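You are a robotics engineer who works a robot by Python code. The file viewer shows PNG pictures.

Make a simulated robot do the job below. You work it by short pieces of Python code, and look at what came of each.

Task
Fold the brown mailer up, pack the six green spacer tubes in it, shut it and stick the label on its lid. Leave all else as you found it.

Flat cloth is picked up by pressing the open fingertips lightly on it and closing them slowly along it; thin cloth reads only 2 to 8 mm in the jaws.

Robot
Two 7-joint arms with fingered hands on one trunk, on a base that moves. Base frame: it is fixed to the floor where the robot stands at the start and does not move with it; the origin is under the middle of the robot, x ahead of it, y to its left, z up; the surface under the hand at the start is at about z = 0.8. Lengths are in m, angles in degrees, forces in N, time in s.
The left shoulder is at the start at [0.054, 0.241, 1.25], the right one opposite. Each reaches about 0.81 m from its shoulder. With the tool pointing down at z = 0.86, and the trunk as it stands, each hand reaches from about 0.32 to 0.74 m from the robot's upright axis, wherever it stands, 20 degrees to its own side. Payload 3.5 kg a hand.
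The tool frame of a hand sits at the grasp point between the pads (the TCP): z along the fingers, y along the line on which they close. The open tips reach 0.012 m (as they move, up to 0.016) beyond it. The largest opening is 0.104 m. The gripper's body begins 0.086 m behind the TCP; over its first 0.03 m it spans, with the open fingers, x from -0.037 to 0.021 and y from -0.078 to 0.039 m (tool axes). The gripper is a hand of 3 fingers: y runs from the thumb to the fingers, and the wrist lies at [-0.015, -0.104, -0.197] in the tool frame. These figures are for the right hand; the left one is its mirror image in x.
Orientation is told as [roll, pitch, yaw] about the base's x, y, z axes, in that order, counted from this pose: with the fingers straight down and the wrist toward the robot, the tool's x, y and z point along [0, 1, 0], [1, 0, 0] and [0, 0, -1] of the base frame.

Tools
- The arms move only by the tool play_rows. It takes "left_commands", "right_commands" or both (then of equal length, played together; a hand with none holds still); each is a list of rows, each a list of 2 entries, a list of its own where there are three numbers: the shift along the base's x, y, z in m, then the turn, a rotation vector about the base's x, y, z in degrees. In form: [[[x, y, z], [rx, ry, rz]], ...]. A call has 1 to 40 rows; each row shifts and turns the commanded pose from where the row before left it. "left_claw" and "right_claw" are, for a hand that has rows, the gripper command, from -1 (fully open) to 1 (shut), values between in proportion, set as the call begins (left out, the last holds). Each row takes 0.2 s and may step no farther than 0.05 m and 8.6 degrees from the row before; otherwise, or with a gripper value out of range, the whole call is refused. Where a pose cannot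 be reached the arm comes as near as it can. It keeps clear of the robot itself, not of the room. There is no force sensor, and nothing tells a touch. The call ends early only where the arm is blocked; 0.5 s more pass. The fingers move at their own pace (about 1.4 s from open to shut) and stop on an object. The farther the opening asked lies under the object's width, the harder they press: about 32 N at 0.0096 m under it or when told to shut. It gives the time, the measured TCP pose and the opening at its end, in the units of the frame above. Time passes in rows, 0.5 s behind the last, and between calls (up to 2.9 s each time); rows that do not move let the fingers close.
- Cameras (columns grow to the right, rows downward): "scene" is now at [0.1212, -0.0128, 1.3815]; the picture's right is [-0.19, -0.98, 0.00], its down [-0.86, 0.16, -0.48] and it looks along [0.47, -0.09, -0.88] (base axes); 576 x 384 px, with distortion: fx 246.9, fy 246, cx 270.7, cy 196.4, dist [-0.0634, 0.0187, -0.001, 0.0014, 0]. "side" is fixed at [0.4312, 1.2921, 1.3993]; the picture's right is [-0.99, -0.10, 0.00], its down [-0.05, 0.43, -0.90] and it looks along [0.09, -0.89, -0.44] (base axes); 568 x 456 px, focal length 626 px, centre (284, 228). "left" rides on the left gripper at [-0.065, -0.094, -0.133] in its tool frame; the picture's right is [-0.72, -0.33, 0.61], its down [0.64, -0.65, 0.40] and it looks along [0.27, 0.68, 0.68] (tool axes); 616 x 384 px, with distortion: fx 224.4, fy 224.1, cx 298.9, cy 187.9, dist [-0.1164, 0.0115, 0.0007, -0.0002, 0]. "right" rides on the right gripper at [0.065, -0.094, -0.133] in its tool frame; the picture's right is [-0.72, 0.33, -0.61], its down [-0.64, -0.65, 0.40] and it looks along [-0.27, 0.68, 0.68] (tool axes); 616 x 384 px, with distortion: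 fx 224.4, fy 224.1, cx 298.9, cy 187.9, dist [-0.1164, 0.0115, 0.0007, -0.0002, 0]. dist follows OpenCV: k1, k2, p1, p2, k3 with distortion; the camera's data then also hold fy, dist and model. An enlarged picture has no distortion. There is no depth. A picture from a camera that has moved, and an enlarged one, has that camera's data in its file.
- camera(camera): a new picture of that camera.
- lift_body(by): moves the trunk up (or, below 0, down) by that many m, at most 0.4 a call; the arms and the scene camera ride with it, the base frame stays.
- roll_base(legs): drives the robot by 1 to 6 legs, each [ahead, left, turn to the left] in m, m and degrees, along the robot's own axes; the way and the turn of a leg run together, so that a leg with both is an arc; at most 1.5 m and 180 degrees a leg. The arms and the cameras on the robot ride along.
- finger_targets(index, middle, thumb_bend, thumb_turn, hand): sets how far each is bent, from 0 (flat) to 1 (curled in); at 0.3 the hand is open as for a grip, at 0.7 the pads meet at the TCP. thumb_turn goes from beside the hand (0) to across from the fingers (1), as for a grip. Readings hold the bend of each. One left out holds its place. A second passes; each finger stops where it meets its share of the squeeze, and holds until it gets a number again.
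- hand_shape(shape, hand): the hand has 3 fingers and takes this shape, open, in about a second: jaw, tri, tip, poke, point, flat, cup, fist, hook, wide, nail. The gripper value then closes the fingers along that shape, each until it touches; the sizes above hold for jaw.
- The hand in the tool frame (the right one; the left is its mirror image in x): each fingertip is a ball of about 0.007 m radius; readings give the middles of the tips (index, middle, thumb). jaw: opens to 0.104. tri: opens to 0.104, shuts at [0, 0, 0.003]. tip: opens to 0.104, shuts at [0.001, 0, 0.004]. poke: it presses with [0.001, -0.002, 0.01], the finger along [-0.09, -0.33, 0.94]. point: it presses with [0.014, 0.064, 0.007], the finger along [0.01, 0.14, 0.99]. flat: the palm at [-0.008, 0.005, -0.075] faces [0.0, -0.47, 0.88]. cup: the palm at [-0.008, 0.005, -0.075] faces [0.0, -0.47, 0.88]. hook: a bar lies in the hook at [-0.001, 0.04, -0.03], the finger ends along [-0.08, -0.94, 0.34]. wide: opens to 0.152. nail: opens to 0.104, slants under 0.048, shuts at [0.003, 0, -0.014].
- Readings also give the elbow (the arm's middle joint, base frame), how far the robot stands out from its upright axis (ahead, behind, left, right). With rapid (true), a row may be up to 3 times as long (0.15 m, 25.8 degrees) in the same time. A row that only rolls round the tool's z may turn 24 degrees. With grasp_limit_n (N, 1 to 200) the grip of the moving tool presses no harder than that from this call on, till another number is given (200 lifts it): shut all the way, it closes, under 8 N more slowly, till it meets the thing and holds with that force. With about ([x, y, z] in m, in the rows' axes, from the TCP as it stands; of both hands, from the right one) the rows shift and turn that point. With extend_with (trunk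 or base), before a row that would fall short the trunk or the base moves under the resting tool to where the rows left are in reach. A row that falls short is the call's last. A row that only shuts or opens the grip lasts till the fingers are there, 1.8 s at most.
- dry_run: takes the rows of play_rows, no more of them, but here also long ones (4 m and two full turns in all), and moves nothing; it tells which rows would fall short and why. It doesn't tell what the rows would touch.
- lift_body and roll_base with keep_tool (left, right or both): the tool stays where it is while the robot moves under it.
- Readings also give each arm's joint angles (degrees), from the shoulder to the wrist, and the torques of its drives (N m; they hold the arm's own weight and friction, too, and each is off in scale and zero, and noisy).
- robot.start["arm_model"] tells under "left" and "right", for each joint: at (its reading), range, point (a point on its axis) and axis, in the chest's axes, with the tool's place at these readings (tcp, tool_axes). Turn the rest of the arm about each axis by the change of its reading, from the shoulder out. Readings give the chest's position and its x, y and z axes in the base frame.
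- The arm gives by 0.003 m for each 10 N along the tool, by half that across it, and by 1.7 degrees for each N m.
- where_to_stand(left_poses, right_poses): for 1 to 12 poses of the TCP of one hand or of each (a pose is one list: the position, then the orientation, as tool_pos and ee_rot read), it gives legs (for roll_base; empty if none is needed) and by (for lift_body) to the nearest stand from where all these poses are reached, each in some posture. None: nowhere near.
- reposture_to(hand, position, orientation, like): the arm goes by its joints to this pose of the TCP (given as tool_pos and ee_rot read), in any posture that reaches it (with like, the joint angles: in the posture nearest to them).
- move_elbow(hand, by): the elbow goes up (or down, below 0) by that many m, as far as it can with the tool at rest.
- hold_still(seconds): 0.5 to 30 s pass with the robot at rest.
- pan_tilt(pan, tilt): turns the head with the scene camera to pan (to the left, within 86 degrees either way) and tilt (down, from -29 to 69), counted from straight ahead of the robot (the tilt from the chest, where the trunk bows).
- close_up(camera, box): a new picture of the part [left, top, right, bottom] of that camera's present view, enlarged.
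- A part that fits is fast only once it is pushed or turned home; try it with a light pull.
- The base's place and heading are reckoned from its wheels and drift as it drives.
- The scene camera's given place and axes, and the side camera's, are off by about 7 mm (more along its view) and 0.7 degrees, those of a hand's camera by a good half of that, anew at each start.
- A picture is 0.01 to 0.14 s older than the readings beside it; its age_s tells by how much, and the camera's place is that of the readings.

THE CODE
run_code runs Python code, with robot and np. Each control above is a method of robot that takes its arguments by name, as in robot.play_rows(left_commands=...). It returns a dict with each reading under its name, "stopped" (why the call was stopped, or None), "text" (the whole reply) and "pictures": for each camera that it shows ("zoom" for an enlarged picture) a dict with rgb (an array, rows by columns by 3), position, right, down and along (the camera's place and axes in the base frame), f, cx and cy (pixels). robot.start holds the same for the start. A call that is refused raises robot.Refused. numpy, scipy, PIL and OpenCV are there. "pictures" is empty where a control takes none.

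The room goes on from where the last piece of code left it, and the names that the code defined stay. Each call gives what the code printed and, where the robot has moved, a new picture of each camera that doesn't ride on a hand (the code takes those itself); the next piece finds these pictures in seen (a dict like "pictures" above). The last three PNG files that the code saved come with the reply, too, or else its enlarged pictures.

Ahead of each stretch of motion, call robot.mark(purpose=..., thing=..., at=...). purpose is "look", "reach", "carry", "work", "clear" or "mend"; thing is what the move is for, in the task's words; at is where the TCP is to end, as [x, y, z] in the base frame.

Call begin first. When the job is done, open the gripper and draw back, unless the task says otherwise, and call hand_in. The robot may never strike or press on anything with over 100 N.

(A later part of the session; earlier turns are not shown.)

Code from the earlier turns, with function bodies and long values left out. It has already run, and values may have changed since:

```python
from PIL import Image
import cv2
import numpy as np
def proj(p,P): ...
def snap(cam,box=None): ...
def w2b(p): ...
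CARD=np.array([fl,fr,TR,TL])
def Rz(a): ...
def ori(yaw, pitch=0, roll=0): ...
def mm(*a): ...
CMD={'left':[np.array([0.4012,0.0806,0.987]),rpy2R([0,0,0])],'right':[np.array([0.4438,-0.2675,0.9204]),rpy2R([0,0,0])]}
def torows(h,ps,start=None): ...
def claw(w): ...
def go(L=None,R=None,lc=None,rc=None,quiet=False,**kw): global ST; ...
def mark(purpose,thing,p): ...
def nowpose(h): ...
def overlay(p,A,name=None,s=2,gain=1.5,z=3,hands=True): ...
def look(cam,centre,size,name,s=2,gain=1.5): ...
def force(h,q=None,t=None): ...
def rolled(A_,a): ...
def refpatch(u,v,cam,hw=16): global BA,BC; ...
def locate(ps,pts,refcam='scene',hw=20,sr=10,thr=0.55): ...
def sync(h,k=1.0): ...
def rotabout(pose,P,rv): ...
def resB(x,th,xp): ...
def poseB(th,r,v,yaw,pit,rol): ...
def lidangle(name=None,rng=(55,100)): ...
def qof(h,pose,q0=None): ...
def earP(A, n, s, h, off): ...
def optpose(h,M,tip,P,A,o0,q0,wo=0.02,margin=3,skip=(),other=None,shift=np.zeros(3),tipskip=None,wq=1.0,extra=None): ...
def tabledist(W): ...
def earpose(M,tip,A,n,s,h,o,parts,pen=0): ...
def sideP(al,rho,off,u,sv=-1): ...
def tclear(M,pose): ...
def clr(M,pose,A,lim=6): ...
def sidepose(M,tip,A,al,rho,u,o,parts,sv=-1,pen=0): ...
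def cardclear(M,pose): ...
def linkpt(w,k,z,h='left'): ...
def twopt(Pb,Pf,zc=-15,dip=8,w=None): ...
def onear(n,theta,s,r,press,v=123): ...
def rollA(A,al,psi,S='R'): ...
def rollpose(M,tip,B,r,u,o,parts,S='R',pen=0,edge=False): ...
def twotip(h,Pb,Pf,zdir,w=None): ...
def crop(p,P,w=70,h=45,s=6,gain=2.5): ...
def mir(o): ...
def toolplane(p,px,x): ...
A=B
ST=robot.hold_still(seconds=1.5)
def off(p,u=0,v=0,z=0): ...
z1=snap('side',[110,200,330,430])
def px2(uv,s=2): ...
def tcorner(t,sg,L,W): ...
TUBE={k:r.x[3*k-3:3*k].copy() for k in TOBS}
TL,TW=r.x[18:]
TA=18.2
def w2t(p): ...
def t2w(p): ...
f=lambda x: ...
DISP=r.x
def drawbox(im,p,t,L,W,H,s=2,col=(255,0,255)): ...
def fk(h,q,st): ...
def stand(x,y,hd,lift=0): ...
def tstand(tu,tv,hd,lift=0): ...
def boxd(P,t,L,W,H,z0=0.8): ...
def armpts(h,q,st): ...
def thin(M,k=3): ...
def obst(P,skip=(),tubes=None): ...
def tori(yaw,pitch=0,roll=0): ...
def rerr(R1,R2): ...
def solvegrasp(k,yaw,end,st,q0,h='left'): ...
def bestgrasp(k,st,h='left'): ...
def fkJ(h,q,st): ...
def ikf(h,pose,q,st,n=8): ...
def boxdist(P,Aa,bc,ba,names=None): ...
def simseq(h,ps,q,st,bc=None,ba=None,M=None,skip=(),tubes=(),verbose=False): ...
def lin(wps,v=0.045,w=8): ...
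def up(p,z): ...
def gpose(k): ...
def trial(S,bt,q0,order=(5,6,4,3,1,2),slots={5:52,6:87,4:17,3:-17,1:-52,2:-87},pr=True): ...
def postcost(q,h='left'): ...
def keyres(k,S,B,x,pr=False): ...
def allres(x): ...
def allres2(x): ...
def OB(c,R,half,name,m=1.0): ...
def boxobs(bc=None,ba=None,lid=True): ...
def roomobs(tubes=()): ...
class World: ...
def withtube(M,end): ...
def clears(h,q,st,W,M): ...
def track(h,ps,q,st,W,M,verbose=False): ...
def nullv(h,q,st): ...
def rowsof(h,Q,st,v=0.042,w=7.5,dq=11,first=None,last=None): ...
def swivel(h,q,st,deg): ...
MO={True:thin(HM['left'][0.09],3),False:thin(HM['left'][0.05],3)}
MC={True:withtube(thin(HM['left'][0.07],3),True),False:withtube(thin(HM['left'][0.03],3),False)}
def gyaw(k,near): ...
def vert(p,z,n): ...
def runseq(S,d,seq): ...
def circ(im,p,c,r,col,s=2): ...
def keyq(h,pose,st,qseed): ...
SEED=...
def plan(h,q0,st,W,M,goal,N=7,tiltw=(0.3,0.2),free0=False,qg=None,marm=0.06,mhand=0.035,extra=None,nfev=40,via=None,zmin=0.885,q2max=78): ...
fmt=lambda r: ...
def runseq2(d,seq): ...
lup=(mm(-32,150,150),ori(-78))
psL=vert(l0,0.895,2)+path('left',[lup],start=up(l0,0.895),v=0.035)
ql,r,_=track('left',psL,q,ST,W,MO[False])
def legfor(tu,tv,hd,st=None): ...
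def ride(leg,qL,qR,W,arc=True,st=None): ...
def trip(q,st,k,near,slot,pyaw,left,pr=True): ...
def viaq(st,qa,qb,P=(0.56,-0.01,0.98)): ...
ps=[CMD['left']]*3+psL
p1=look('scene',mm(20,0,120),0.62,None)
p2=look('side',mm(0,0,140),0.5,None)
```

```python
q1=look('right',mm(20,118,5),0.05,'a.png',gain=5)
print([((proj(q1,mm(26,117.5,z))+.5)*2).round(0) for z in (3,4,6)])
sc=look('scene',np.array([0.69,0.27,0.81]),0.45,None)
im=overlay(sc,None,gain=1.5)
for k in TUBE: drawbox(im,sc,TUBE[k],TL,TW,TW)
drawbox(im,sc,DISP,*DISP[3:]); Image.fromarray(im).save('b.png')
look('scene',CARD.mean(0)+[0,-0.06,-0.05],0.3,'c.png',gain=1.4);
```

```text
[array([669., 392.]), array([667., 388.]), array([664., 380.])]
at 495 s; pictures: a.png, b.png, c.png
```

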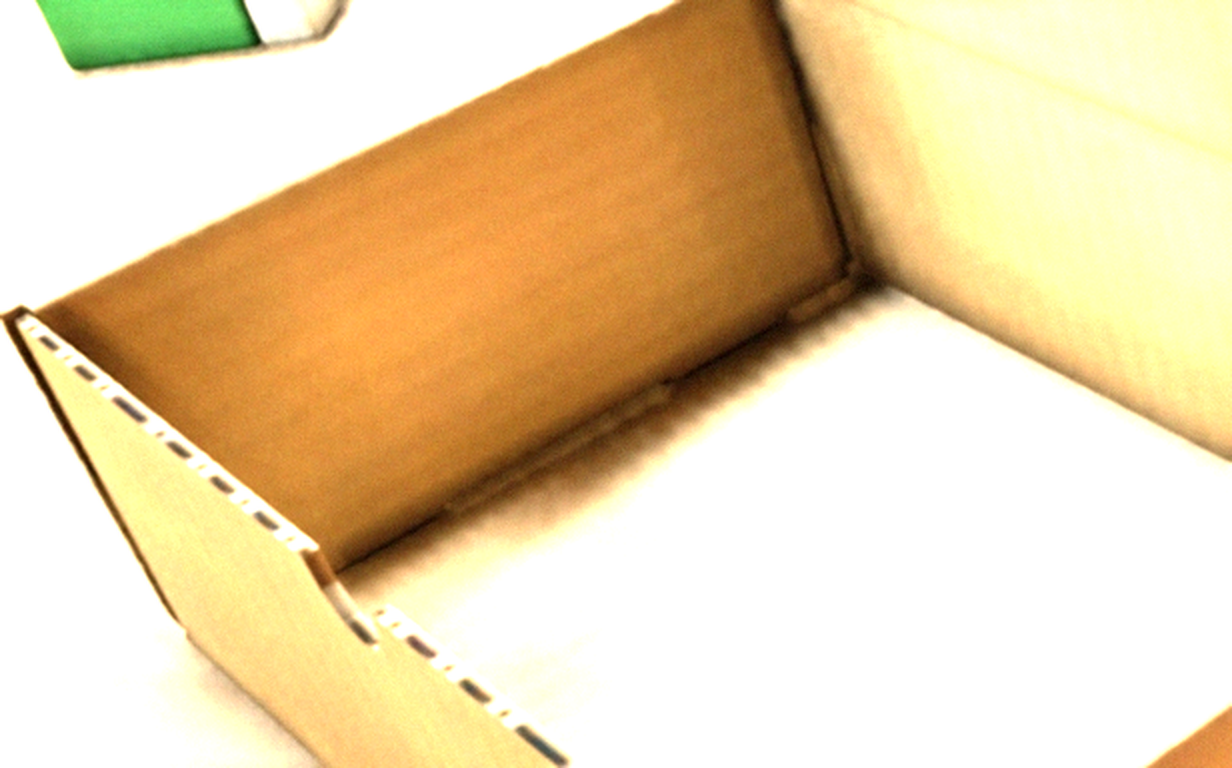

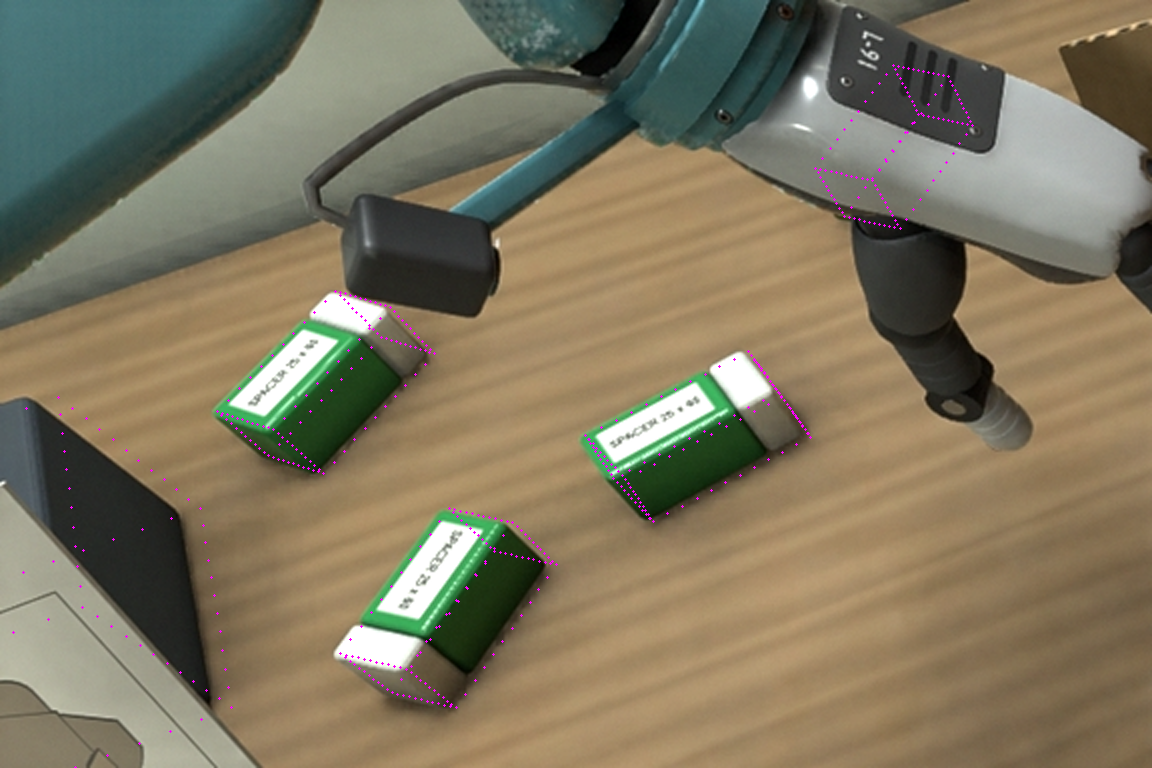

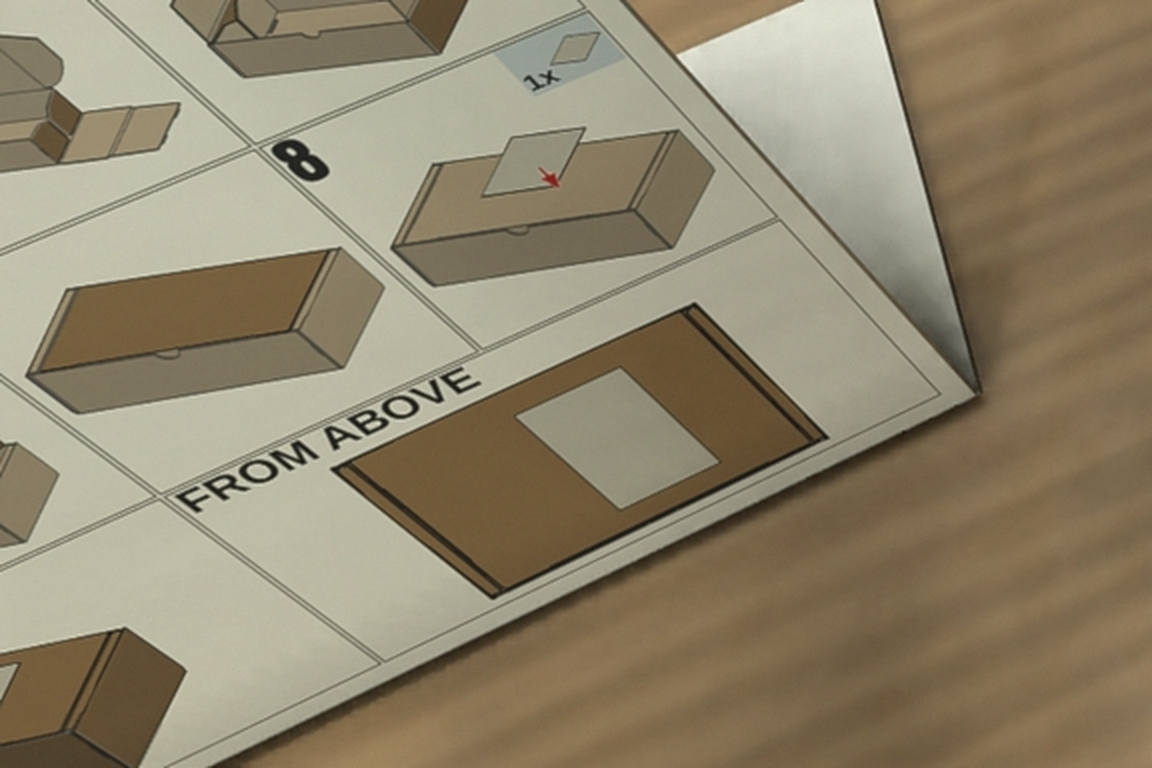

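```python
pa=look('right',mm(-78,122,75),0.03,None); pb=look('right',mm(-78,-122,75),0.03,None); pc=look('left',mm(-78,122,75),0.03,None); pd=look('left',mm(0,-118,5),0.1,None)
pe=look('scene',mm(-78,122,75),0.03,None); pf=look('scene',mm(-78,-122,75),0.03,None)
T=[crop(pa,mm(-78,122,75),40,30,6,2.2),crop(pb,mm(-78,-122,75),80,60,3,2.2),crop(pe,mm(-78,122,75),40,30,6,2.2),crop(pf,mm(-78,-122,75),40,30,6,2.2)]
Image.fromarray(np.r_[np.concatenate(T[:2],1),np.concatenate(T[2:],1)]).save('a.png')
Image.fromarray(np.r_[crop(q1,mm(0,118,4),100,50,5,5),crop(pd,mm(0,-118,4),100,50,5,2.5)]).save('b.png')
for p in (pa,pd): print((w2b(p['position'])*1000).round(0),p['f'])
```

```text
[-153. -330.  284.] 1176.8
[-111.  224.  278.] 1302.9
at 495 s; pictures: a.png, b.png
```

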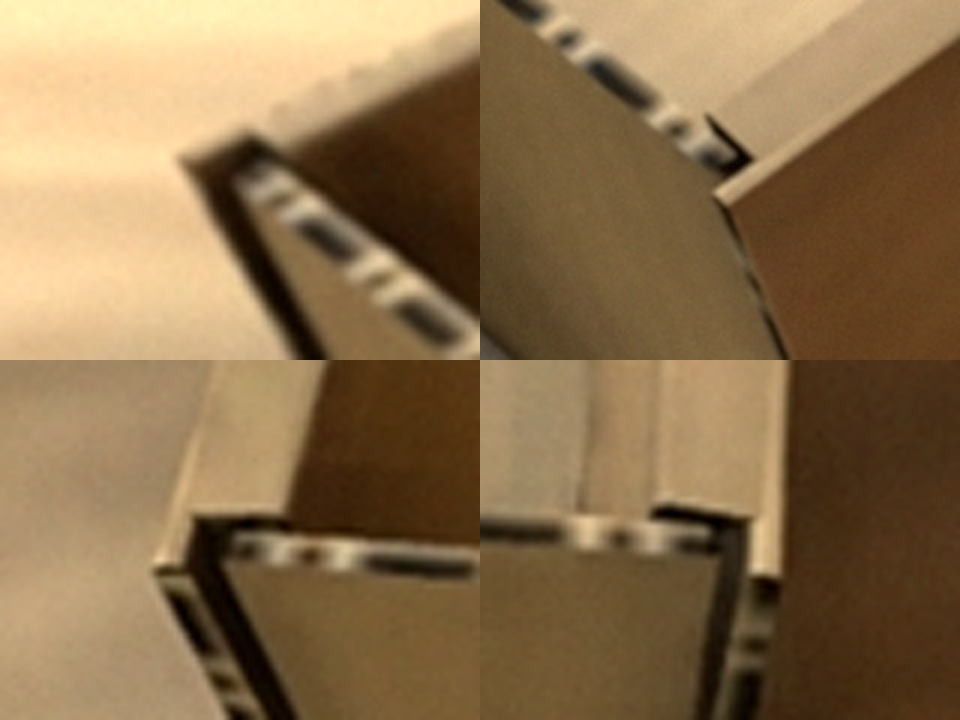

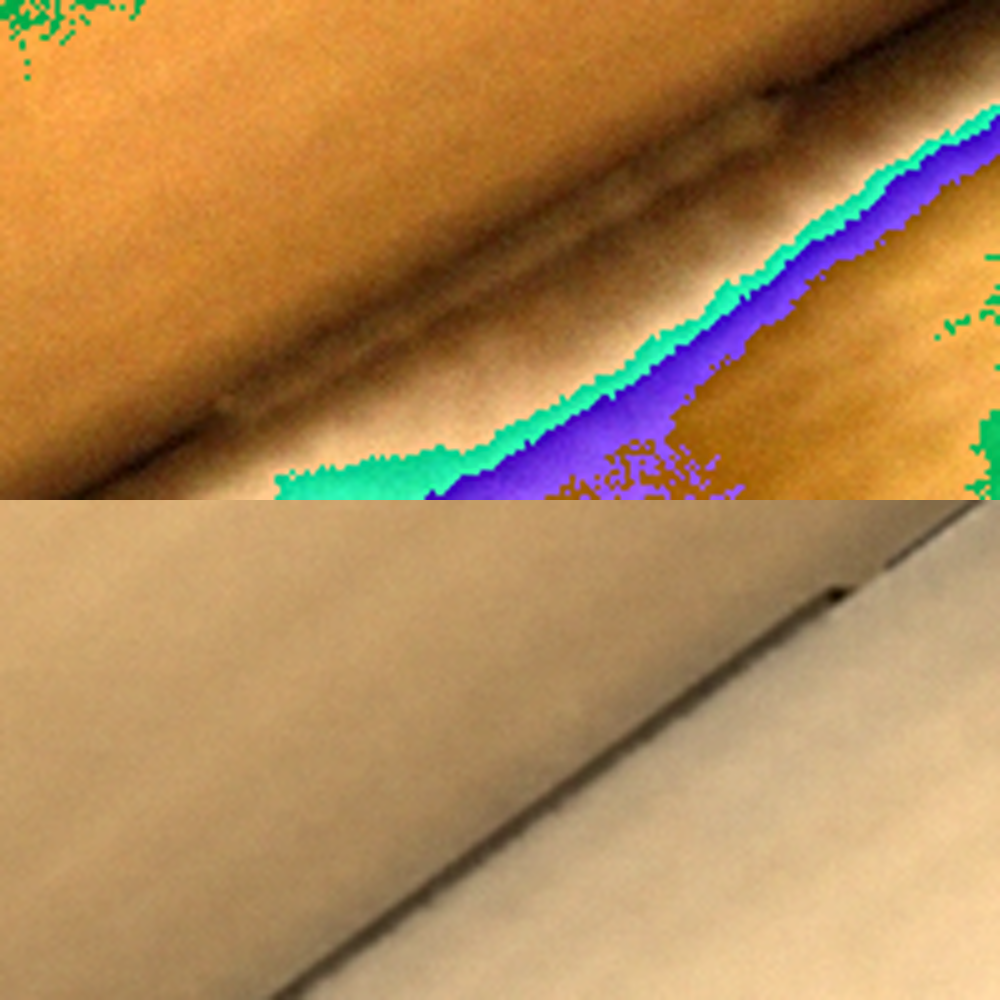

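```python
p_side0=look('side',mm(0,0,60),0.4,None)
leg=legfor(0.06,0.04,-43); print(leg)
W=World(roomobs([1,2,3,4,5,6])+boxobs()); qq=swivel('left',np.array(ST['left_joint angles']),ST,-28); dz=fk('left',qq,ST)[2][3][2]-ST['left_elbow'][2]; print(qq.round(0),dz)
for arc in (True,False): print(ride(leg,qq,np.array(ST['right_joint angles']),W,arc))
mark('reach','green spacer tubes',fk('left',qq,tstand(0.06,0.04,-43))[0])
ST=robot.move_elbow(hand='left',by=0.04); print(ST['left_joint angles'],ST['left_elbow'],ST['stopped'])
ST=robot.roll_base(legs=[leg]); print(ST['text'])
print(w2t(ST['robot x, y, heading'][:2]),ST['robot x, y, heading'][2]-TA)
```

```text
[0.0075, 0.1721, -24.6]
[ 84.  34. -91.  76. 115. -60. -64.] 0.041279671366654114
(array([0.06, 0.04]), -43.0, {'leftarm': (0.052, 'boxlid'), 'lefthand': (0.009, 'boxlid'), 'rightarm': (0.278, 'boxdust'), 'righthand': (0.112, 'boxR'), 'door': 0.129, 'edge': np.float64(0.195)})
(array([0.028, 0.058]), -43.0, {'leftarm': (0.058, 'boxlid'), 'lefthand': (0.032, 'boxlid'), 'rightarm': (0.278, 'boxdust'), 'righthand': (0.112, 'boxR'), 'door': 0.129, 'edge': np.float64(0.227)})
[83.3, 34.3, -90.4, 75.7, 115.1, -60.4, -63.8] [0.3163, 0.2785, 1.1958] None
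t: 497.7
left_tool_pos: [0.558, -0.0533, 0.948]
left_ee_rot: [0.0, 0.1, -119.8]
left_gripper_width: 0.055
left_shape: jaw
left_bend: [0.49, 0.49, 0.49, 1.0]
left_fingertips: [[-0.0065, 0.0338, 0.0037], [0.0107, 0.0352, 0.0042], [-0.0002, -0.0349, 0.0039]]
left_joint angles: [83.2, 34.2, -90.2, 75.6, 115.1, -60.5, -63.8]
left_joint torques: [11.77, 0.96, 3.9, 0.72, 0.41, 0.43, 0.04]
left_elbow: [0.4922, 0.2722, 1.1911]
right_tool_pos: [0.2503, -0.2998, 0.9507]
right_ee_rot: [48.2, 0.2, -15.3]
right_gripper_width: 0.0955
right_shape: jaw
right_bend: [0.34, 0.34, 0.33, 0.98]
right_fingertips: [[0.0066, 0.0517, 0.005], [-0.011, 0.0539, 0.0033], [0.0005, -0.0552, 0.0023]]
right_joint angles: [-24.6, 58.3, 9.2, 124.6, 94.4, -40.9, 11.7]
right_joint torques: [3.59, 7.29, 4.21, 3.79, 0.44, 0.4, -0.21]
right_elbow: [-0.1678, -0.3973, 1.1013]
trunk travel left (down, up): [-0.347, 0.407]
robot x, y, heading: [0.0479, 0.0561, -25.2]
stands out: [0.586, 0.24, 0.451, 0.576]
chest position: [0.0739, 0.0405, 1.2537]
chest axes: [[0.9006, -0.4245, -0.0928], [0.4264, 0.9045, 0.0007], [0.0837, -0.0402, 0.9957]]
head pan, tilt: [-10.7, 61.4]
[0.063  0.0383] -43.4
at 498 s; pictures: scene, side, 896_zoom.png
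```

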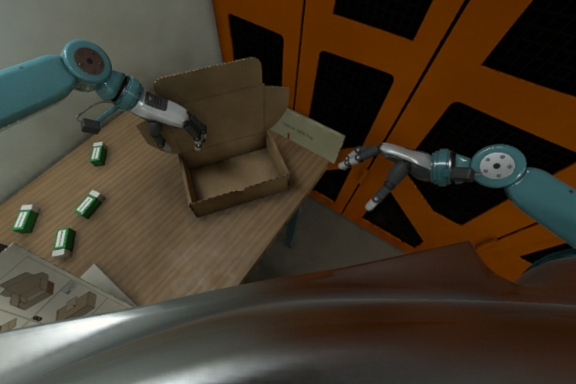

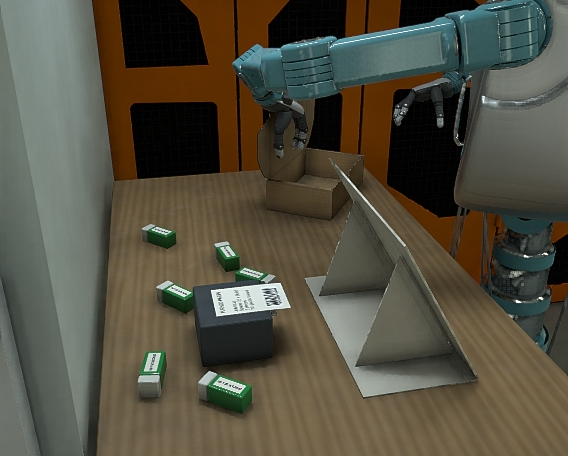

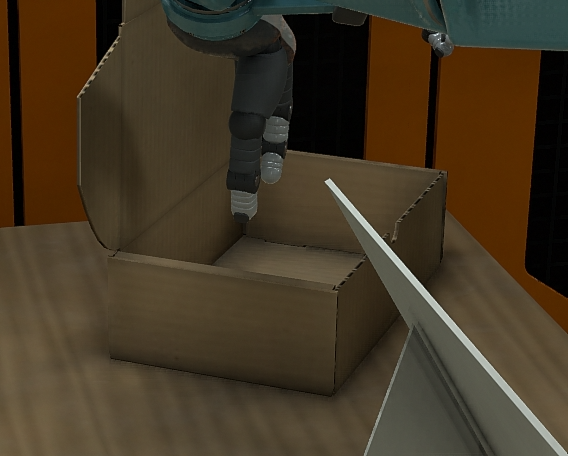

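```python
for h in ('left','right'):
    p,R=nowpose(h); print(h,(p-ST[h+'_tool_pos']).round(4)); CMD[h]=[(p+np.array(ST[h+'_tool_pos']))/2,R]
p2=look('side',mm(0,0,60),0.4,None); 
a,b=[cv2.cvtColor(p['rgb'],cv2.COLOR_RGB2GRAY).astype(np.float32)[240:420,90:360] for p in (p_side0,p2)]; print(cv2.phaseCorrelate(a,b))
p1=look('scene',mm(20,0,120),0.62,None); overlay(p1,A,'a.png',gain=1.6)
sc=look('scene',np.array([0.69,0.27,0.81]),0.5,None)
im=overlay(sc,None,gain=1.5)
for k in TUBE: drawbox(im,sc,TUBE[k],TL,TW,TW)
drawbox(im,sc,DISP,*DISP[3:]); Image.fromarray(im).save('b.png')
p3=snap('left'); im=overlay(p3,A,gain=1.6)
for k in TUBE: drawbox(im,p3,TUBE[k],TL,TW,TW)
Image.fromarray(im).save('c.png')
```

```text
left [ 0.0033  0.0006 -0.0005]
right [ 0.0015 -0.0011  0.0005]
((0.4482489988392615, 0.1472563697060565), 0.7496757135665957)
at 498 s; pictures: a.png, b.png, c.png
```

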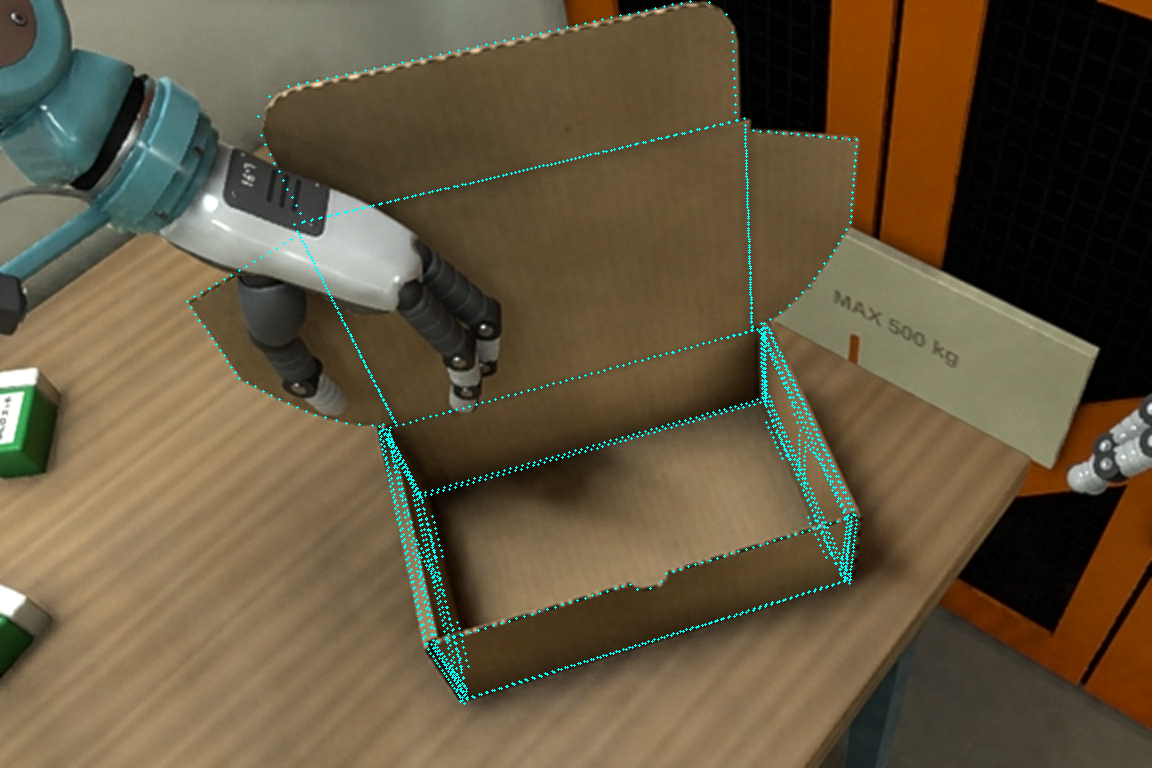

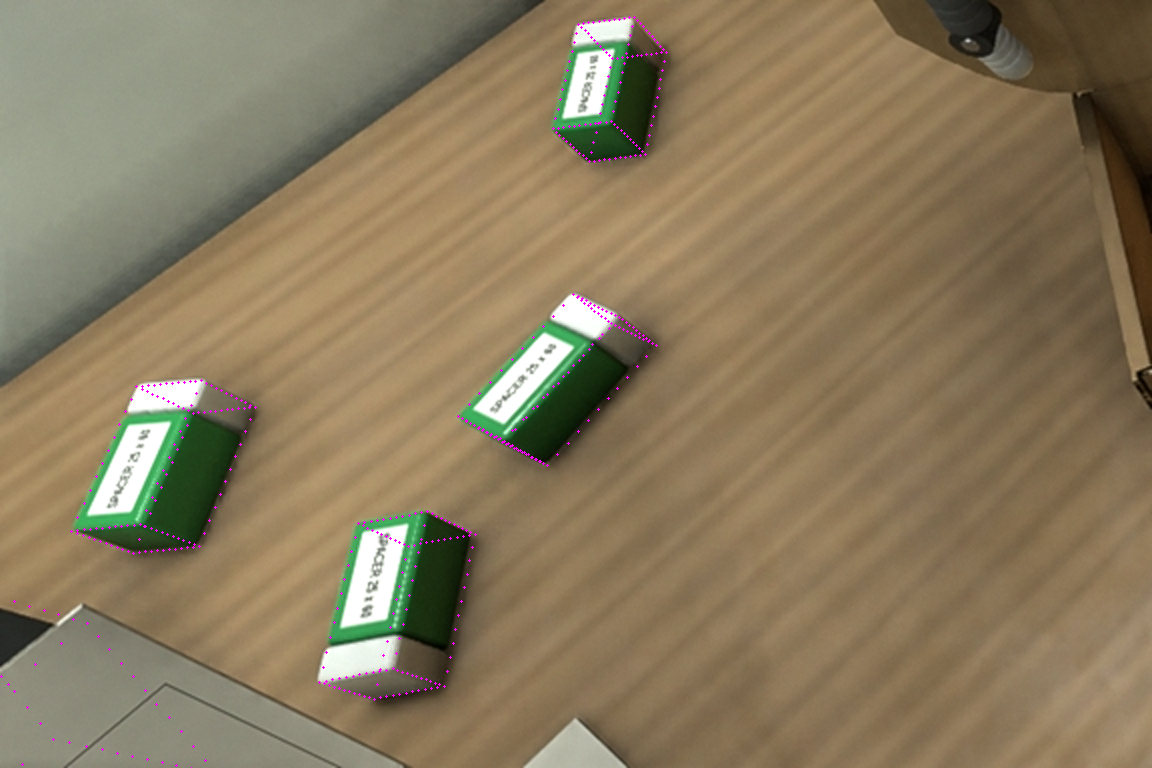

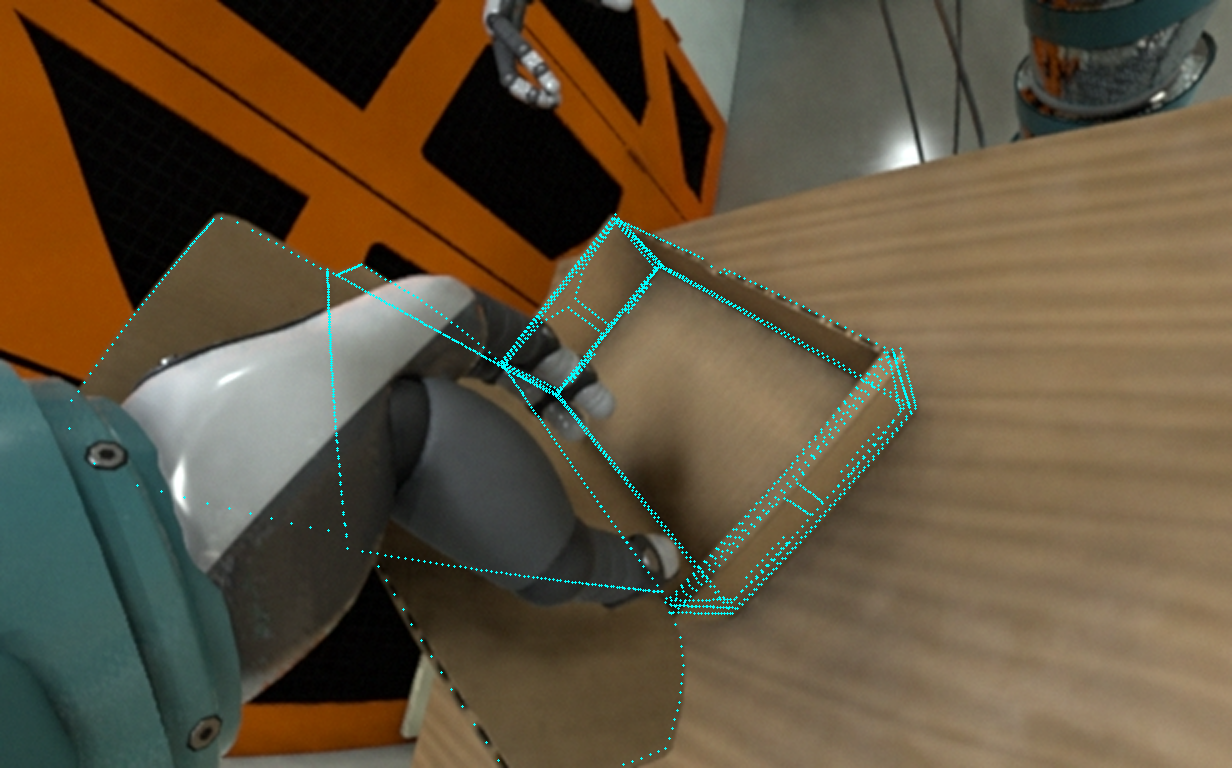

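```python
LEFT=[1,2,3,4,5,6]; TR={}
def qnow(h='left'): return np.array(ST[h+'_joint angles'])
def okr(r,arm=0.015,hand=0.004,room=0.012): return r['err']<2 and r['arm']>arm and r['hand']>hand and r['room']>room and r['lim']>6 and r['dq']<16 and (r['ka']!='card' or r['arm']>0.035)
def dryok(h,ps):
    t=robot.dry_run(**{h+'_commands':torows(h,ps[:40])})['text']; 
    if not t.startswith('every row'): print('DRY',t[:400])
    return t.startswith('every row')
def planreach(k,near,pre=(),zpre=0.885,**kw):
    yaw,end=gyaw(k,near); tw=(0.9,0.45) if end else (0.45,0.3); W=World(roomobs([j for j in LEFT if j!=k])+boxobs()); q=qnow(); pre=list(pre)
    q1=track('left',pre,q,ST,W,MO[end])[0] if pre else q
    def goal(t,z=zpre):
        R=tori(yaw,t[0],t[1]); g=np.r_[TUBE[k][:2],0.8152]-R@np.array([0.0015,0,0.004]); return (g+[0,0,z-0.819],R)
    qg=keyq('left',goal([0,0]),ST,SEED[k])
    Q,t,c=plan('left',q1,ST,W,MO[end],goal,tiltw=tw,extra=lambda q:max(0,56-q[3])*1.5,qg=qg,via=[viaq(ST,q1,qg)],**kw)
    ps=pre+rowsof('left',Q,ST,first=(pre[-1] if pre else CMD['left']),last=goal(t)); dn=[goal(t,z) for z in (0.857,0.835,0.823,0.819)]
    qa,r,_=track('left',ps,q,ST,W,MO[end]); qb,r2,_=track('left',dn,qa,ST,W,MO[end])
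    print(k,'yaw %.0f'%yaw,'end' if end else 'width','tilt',t.round(0),len(ps),qa.round(0),fmt(r),'\n   down',qb.round(0),fmt(r2))
    TR.update(k=k,yaw=yaw,end=end,t=t,ps=ps,dn=dn,goal=goal,ok=okr(r) and okr(r2,room=0.008),qa=qa); return TR['ok']
def tubeview(k,name='a.png',size=0.22):
    p=look('left',np.r_[TUBE[k][:2],0.815],size,None); im=overlay(p,None,gain=1.6); drawbox(im,p,TUBE[k],TL,TW,TW); Image.fromarray(im).save(name); return p
if planreach(3,-133) and dryok('left',TR['ps']+TR['dn']):
    mark('reach','green spacer tube',TR['dn'][-1][0]); go(L=TR['ps'],lc=claw(0.058)); pt=tubeview(3)
```

```text
3 yaw -133 width tilt [-1. -1.] 9 [  68.   75.  -88.   73.  129.  -71. -106.] e0.0 arm 0.078 boxlid hand 0.023 boxdust room 0.058 disp q4 73 lim 35 dq 5 
   down [  61.   67.  -89.   62.  132.  -67. -115.] e0.1 arm 0.069 card hand 0.044 T2 room 0.050 disp q4 62 lim 32 dq 4
left tcp(box) [-44.  453.2  86.8] dev [ 2.  -0.3  1.6] rotdev [-0.1 -0.1  0.1] w 0.0573 jaw [0.48, 0.48, 0.48, 1.0]
    tips(box) [[-54.9, 418.0, 82.2], [-37.9, 415.9, 82.2], [-39.2, 487.8, 83.5]] q [65.7, 75.2, -84.3, 74.0, 127.4, -72.0, -104.7]
at 500 s; pictures: scene, side, a.png
```

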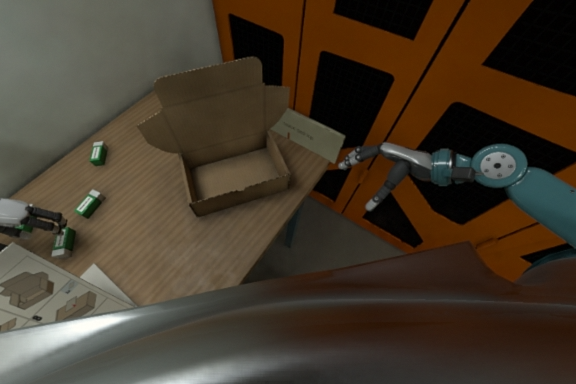

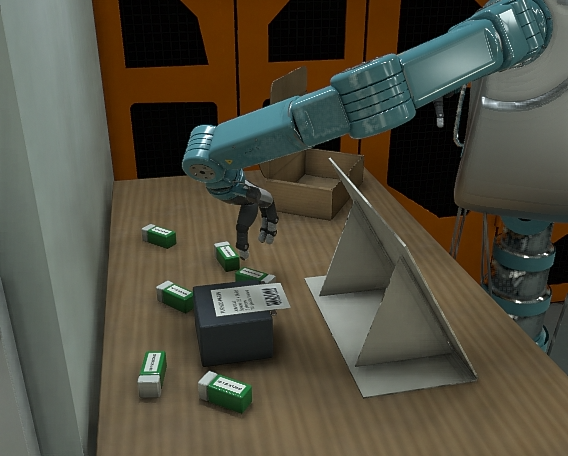

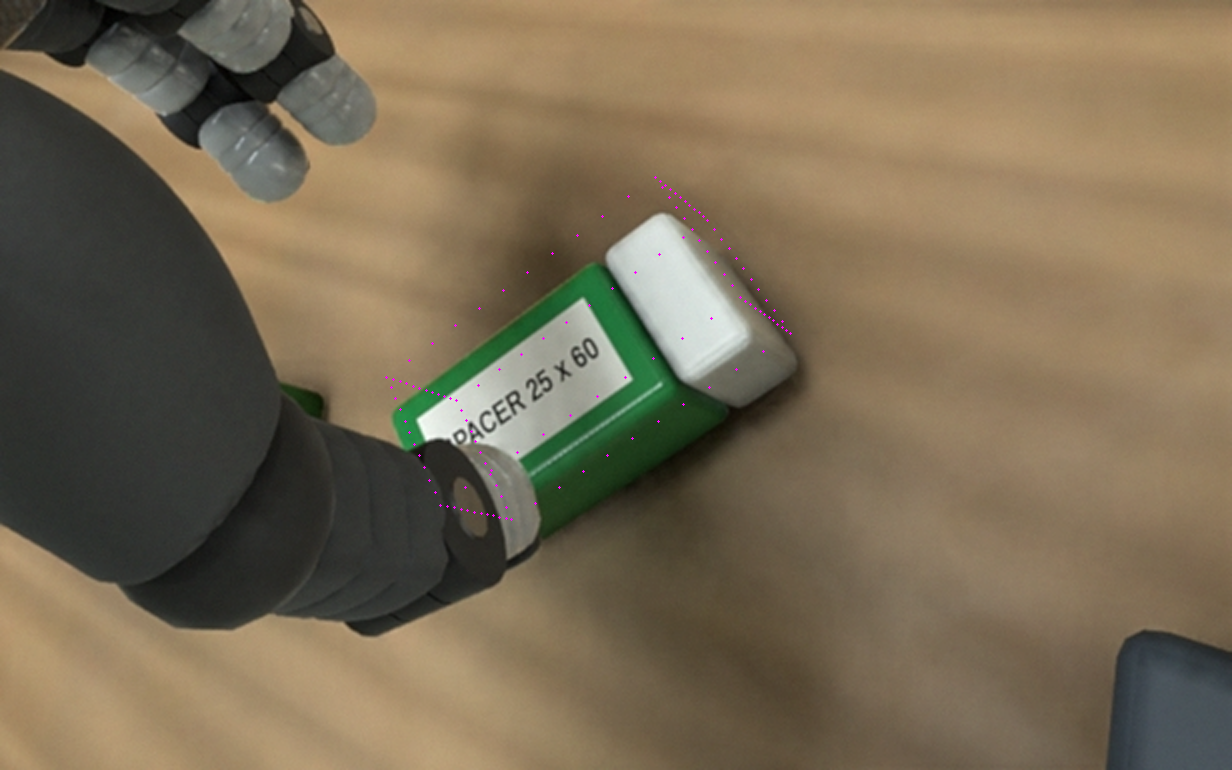

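```python
from scipy.optimize import minimize
def tubemask(p):
    im=cv2.GaussianBlur(p['rgb'].astype(np.float32),(0,0),0.8); r,g,b=im[...,0],im[...,1],im[...,2]
    green=(g>r*1.15+2)&(g>b*1.15); brown=(r>g*1.08)&(r>b*1.25)&~green; white=(np.minimum(np.minimum(r,g),b)>85)&~brown&~green
    return green,brown,white
LG,WG=0.0545,0.0285
def hullimg(p,C,shape):
    uv=proj(p,C); h=cv2.convexHull(np.round(uv*16).astype(np.int32)); m=np.zeros(shape,np.uint8); cv2.fillConvexPoly(m,h,255,cv2.LINE_AA,4); return m
def bodyc(t,z=0.8,Lg=None,W=None):
    Lg=Lg or LG; W=W or WG; c=0.0012
    S=[(a,b*(W/2-c1),W/2+e*(W/2-c2)) for a in (-TL/2,-TL/2+Lg) for b in(-1,1) for e in(-1,1) for c1,c2 in((c,0),(0,c))]
    return np.array([t[0],t[1],z])+np.array(S)@Rz(t[2]).T
def fittube(ps,t0,z=0.8,dims=False):
    Ms=[]
    for p in ps: g,b,w=tubemask(p); Ms.append((g*1.0-b*1.0-w*0.35).astype(np.float32))
    def f(x):
        t=np.array(t0)+[x[0]/1000,x[1]/1000,x[2]]; C=bodyc(t,z,*((LG+x[3]/1000,WG+x[4]/1000) if dims else ()))
        return -sum(float((hullimg(p,C,M.shape)*M).sum())/255 for p,M in zip(ps,Ms))
    n=5 if dims else 3; x=np.zeros(n)
    for sc_ in (3,0.8): x=minimize(f,x,method='Nelder-Mead',options=dict(initial_simplex=np.r_[[x],x+np.eye(n)*sc_],xatol=0.05,fatol=0.5)).x
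    print('shift',x.round(1)); return np.array(t0)+[x[0]/1000,x[1]/1000,x[2]]
def showfit(p,t,name,z=0.8,h='left'):
    im=overlay(p,None,gain=1.6); hull=cv2.convexHull(np.round((proj(p,bodyc(t,z))+.5)*2-.5).astype(np.int32)); cv2.polylines(im,[hull],True,(255,0,255),1)
    if h:
        pp_,R=nowpose(h)
        for tp in pp_+np.array(ST[h+'_fingertips'])@R.T:
            c=(proj(p,tp)+.5)*2-.5; cv2.circle(im,(int(c[0]),int(c[1])),int(2*0.007*p['f']/np.dot(tp-p['position'],p['along'])),(0,255,255),1)
    Image.fromarray(im).save(name)
fittube([pt],TUBE[3],dims=True); t3=fittube([pt],TUBE[3]); showfit(pt,t3,'a.png')
print('scene'); [fittube([sc],TUBE[k]) for k in (1,2,3,4)]; print('side'); [fittube([z1],TUBE[k]) for k in (1,2,4,5,6)]
print(nowpose('left')[0]-ST['left_tool_pos'],fk('left',qnow(),ST)[0]-ST['left_tool_pos'],CMD['left'][0]-ST['left_tool_pos'])
sd=look('side',np.array(ST['left_tool_pos']),0.25,None); showfit(sd,t3,'b.png'); sc2=look('scene',np.array(ST['left_tool_pos']),0.25,None); showfit(sc2,t3,'c.png')
```

```text
shift [ 5.2  5.1  0.5 -2.2  0.7]
shift [ 6.3  4.5 -0.1]
scene
shift [1.3 1.5 0.9]
shift [2.  0.9 1.7]
shift [2.2 1.2 0.6]
shift [ 1.5  0.1 -0.6]
side
shift [-0.1  1.1  0.8]
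shift [0.1 0.9 1.2]
shift [-0.5  0.2  0.4]
shift [ 0.5  0.3 -1. ]
shift [0.  0.2 0.4]
[ 0.0024  0.0014 -0.0005] [-0.0002 -0.0009  0.0012] [-0.0019  0.0008 -0.0016]
at 500 s; pictures: a.png, b.png, c.png
```

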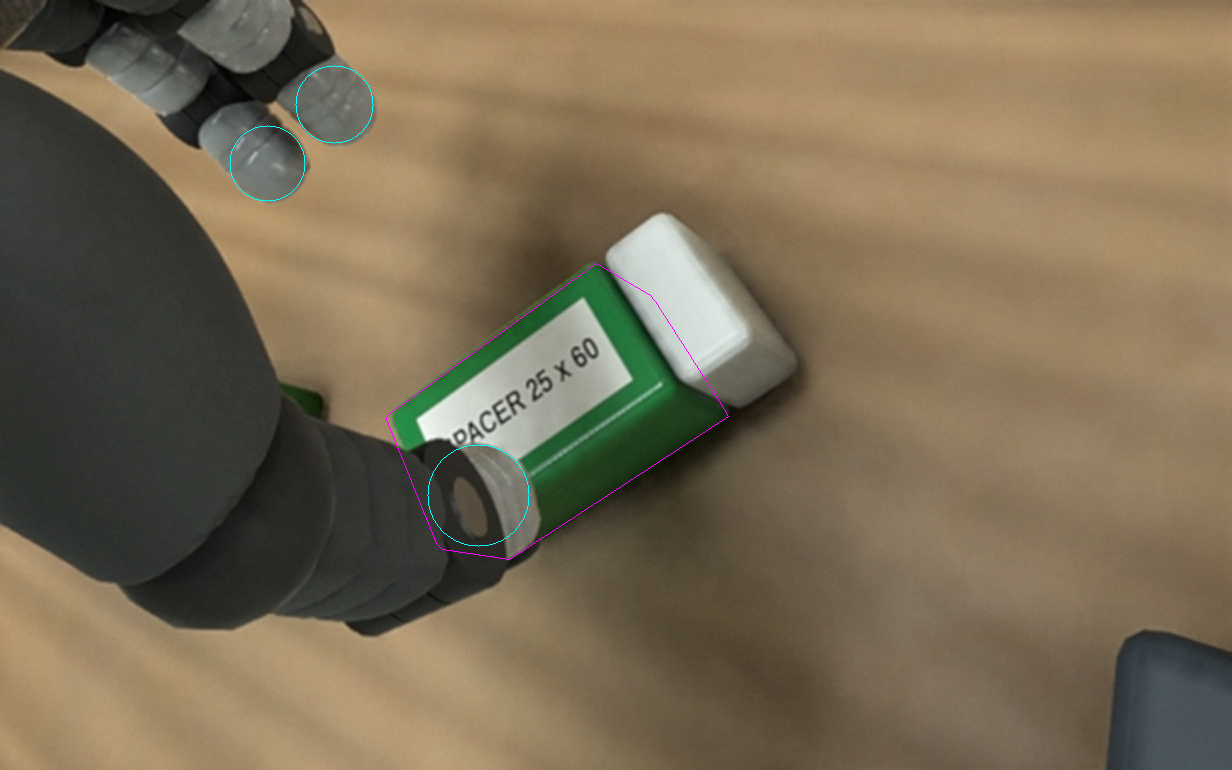

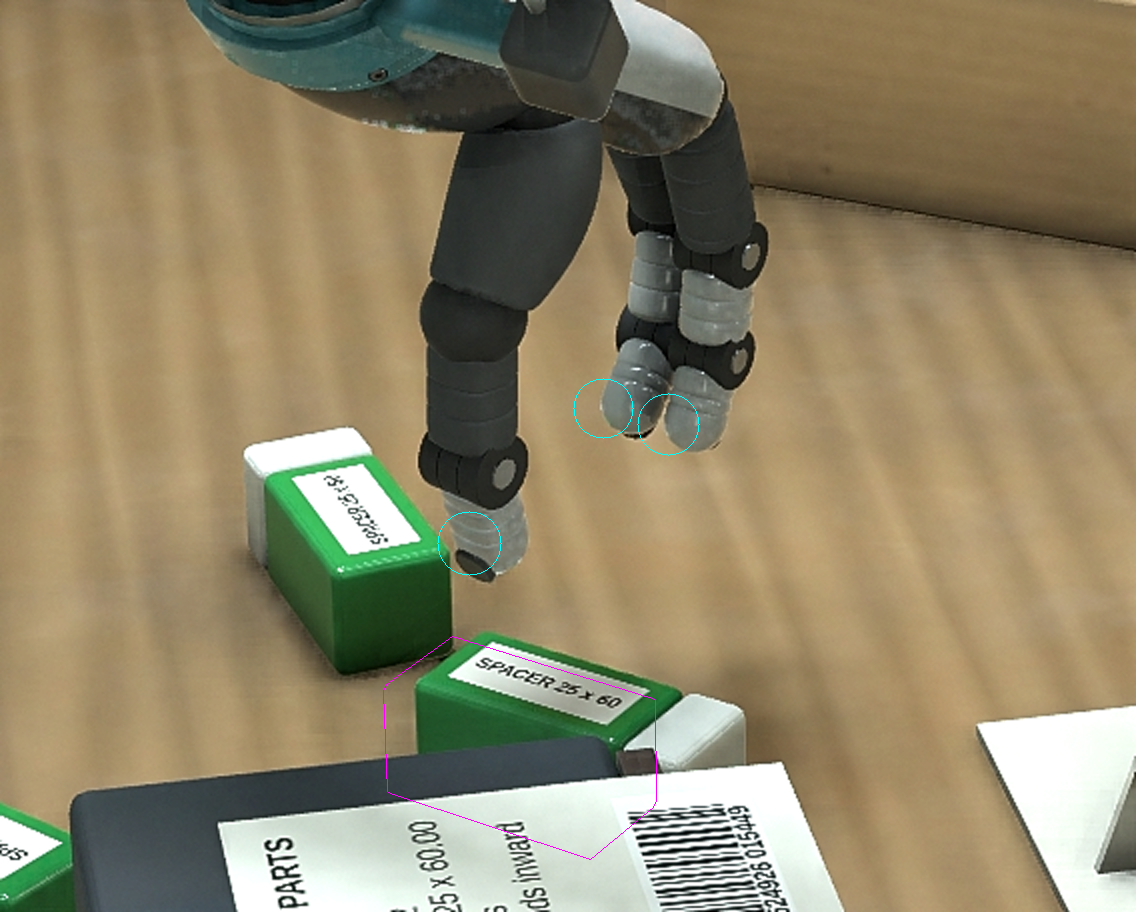

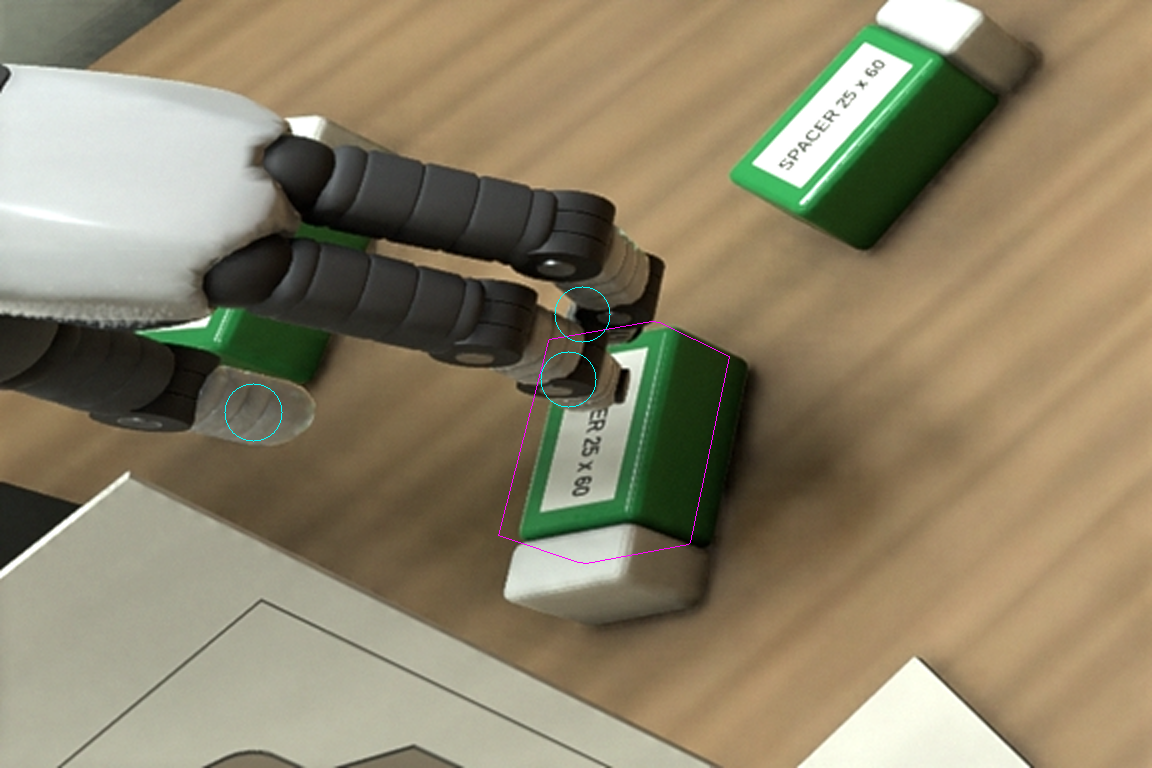

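```python
LG,WG=0.0535,0.029
def align(k,p):
    """make CMD agree with what the hand camera says about the tube's place"""
    t=fittube([p],TUBE[k]); pn,Rn=nowpose('left'); d=np.r_[t[:2]-TUBE[k][:2],0]; new=pn-d; new[2]=(pn[2]+ST['left_tool_pos'][2]+CMD['left'][0][2])/3
    print('CMD corr',((new-CMD['left'][0])*1000).round(1),'yaw',round(t[2]-TUBE[k][2],1)); CMD['left'][0]=new; return t[2]-TUBE[k][2]
def grip(dyaw=0):
    dn=[(p[0],Rz(dyaw)@p[1]) for p in TR['dn']]
    go(L=dn,quiet=True); go(L=[dn[-1]],lc=1,grasp_limit_n=18); w=ST['left_gripper_width']
    return abs(w-(0.068 if TR['end'] else 0.028))<0.006
def plancarry(slot,pyaw,zlift=0.885,**kw):
    k,end,t=TR['k'],TR['end'],TR['t']; W=World(roomobs([j for j in LEFT if j!=k])+boxobs()); q=qnow()
    pre=[up(CMD['left'],z) for z in (0.83,0.855,zlift)]; q2=track('left',pre,q,ST,W,MC[end])[0]
    def g2(tt,z=122):
        R=ori(pyaw,t[0],t[1]); return (mm(slot[0],slot[1],z-4)-R@np.array([0.0015,0,0.004]),R)
    qp=keyq('left',g2(0),ST,SEED[pyaw])
    Q,_,c=plan('left',q2,ST,W,MC[end],g2,qg=qp,via=[viaq(ST,q2,qp)],**kw); ps=pre+rowsof('left',Q,ST,first=pre[-1],last=g2(0)); dn=[g2(0,z) for z in (88,55,33,24.5,22)]
    qa,r,_=track('left',ps,q,ST,W,MC[end]); qb,r2,_=track('left',dn,qa,ST,W,MC[end])
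    print('carry',len(ps),qa.round(0),fmt(r),'\n   down',qb.round(0),fmt(r2))
    TR.update(cs=ps,pd=dn,g2=g2,slot=slot,ok=okr(r) and okr(r2,arm=0.01,hand=0.003),qa=qa); return TR['ok']
def placeview():
    p=look('left',mm(TR['slot'][0],TR['slot'][1],50),0.42,None); overlay(p,A,'a.png',gain=1.8)
    s=look('scene',mm(0,0,60),0.36,None); overlay(s,A,'b.png',gain=1.8); return p,s
dy=align(3,pt)
if grip(0):
    if plancarry((-12,52),-90) and dryok('left',TR['cs']+TR['pd']):
        mark('carry','green spacer tube',TR['pd'][-1][0]); go(L=TR['cs']); print(force('left')); pp1,ps1=placeview()
```

```text
shift [5.6 4.9 0.3]
CMD corr [-1.3 -4.3  0.9] yaw 0.3
left tcp(box) [-46.3 457.3  20. ] dev [-0.3  3.8  0.8] rotdev [ 0.  -0.   0.1] w 0.0227 jaw [0.63, 0.62, 0.59, 1.0]
    tips(box) [[-55.0, 442.7, 15.4], [-37.2, 438.1, 15.6], [-43.3, 479.1, 17.1]] q [60.8, 67.9, -88.9, 62.5, 132.2, -67.6, -114.5]
carry 13 [ 81.  34. -94.  91.  97. -47. -32.] e0.1 arm 0.034 boxlid hand 0.026 boxL room 0.053 disp q4 66 lim 33 dq 8 
   down [ 70.  29. -95.  79.  97. -39. -43.] e0.1 arm 0.020 boxdust hand 0.018 boxL room 0.212 card q4 79 lim 52 dq 4
left tcp(box) [-16.1  53.2 126.3] dev [-2.7  1.3  4.3] rotdev [ 0.3  0.  -0.2] w 0.0229 jaw [0.63, 0.62, 0.59, 1.0]
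    tips(box) [[-22.7, 37.6, 121.6], [-4.5, 35.5, 121.9], [-16.2, 75.3, 123.5]] q [81.7, 34.6, -94.3, 92.0, 97.3, -46.6, -31.2]
[-3.6  2.5  1.1]
at 507 s; pictures: scene, side, a.png, b.png
```

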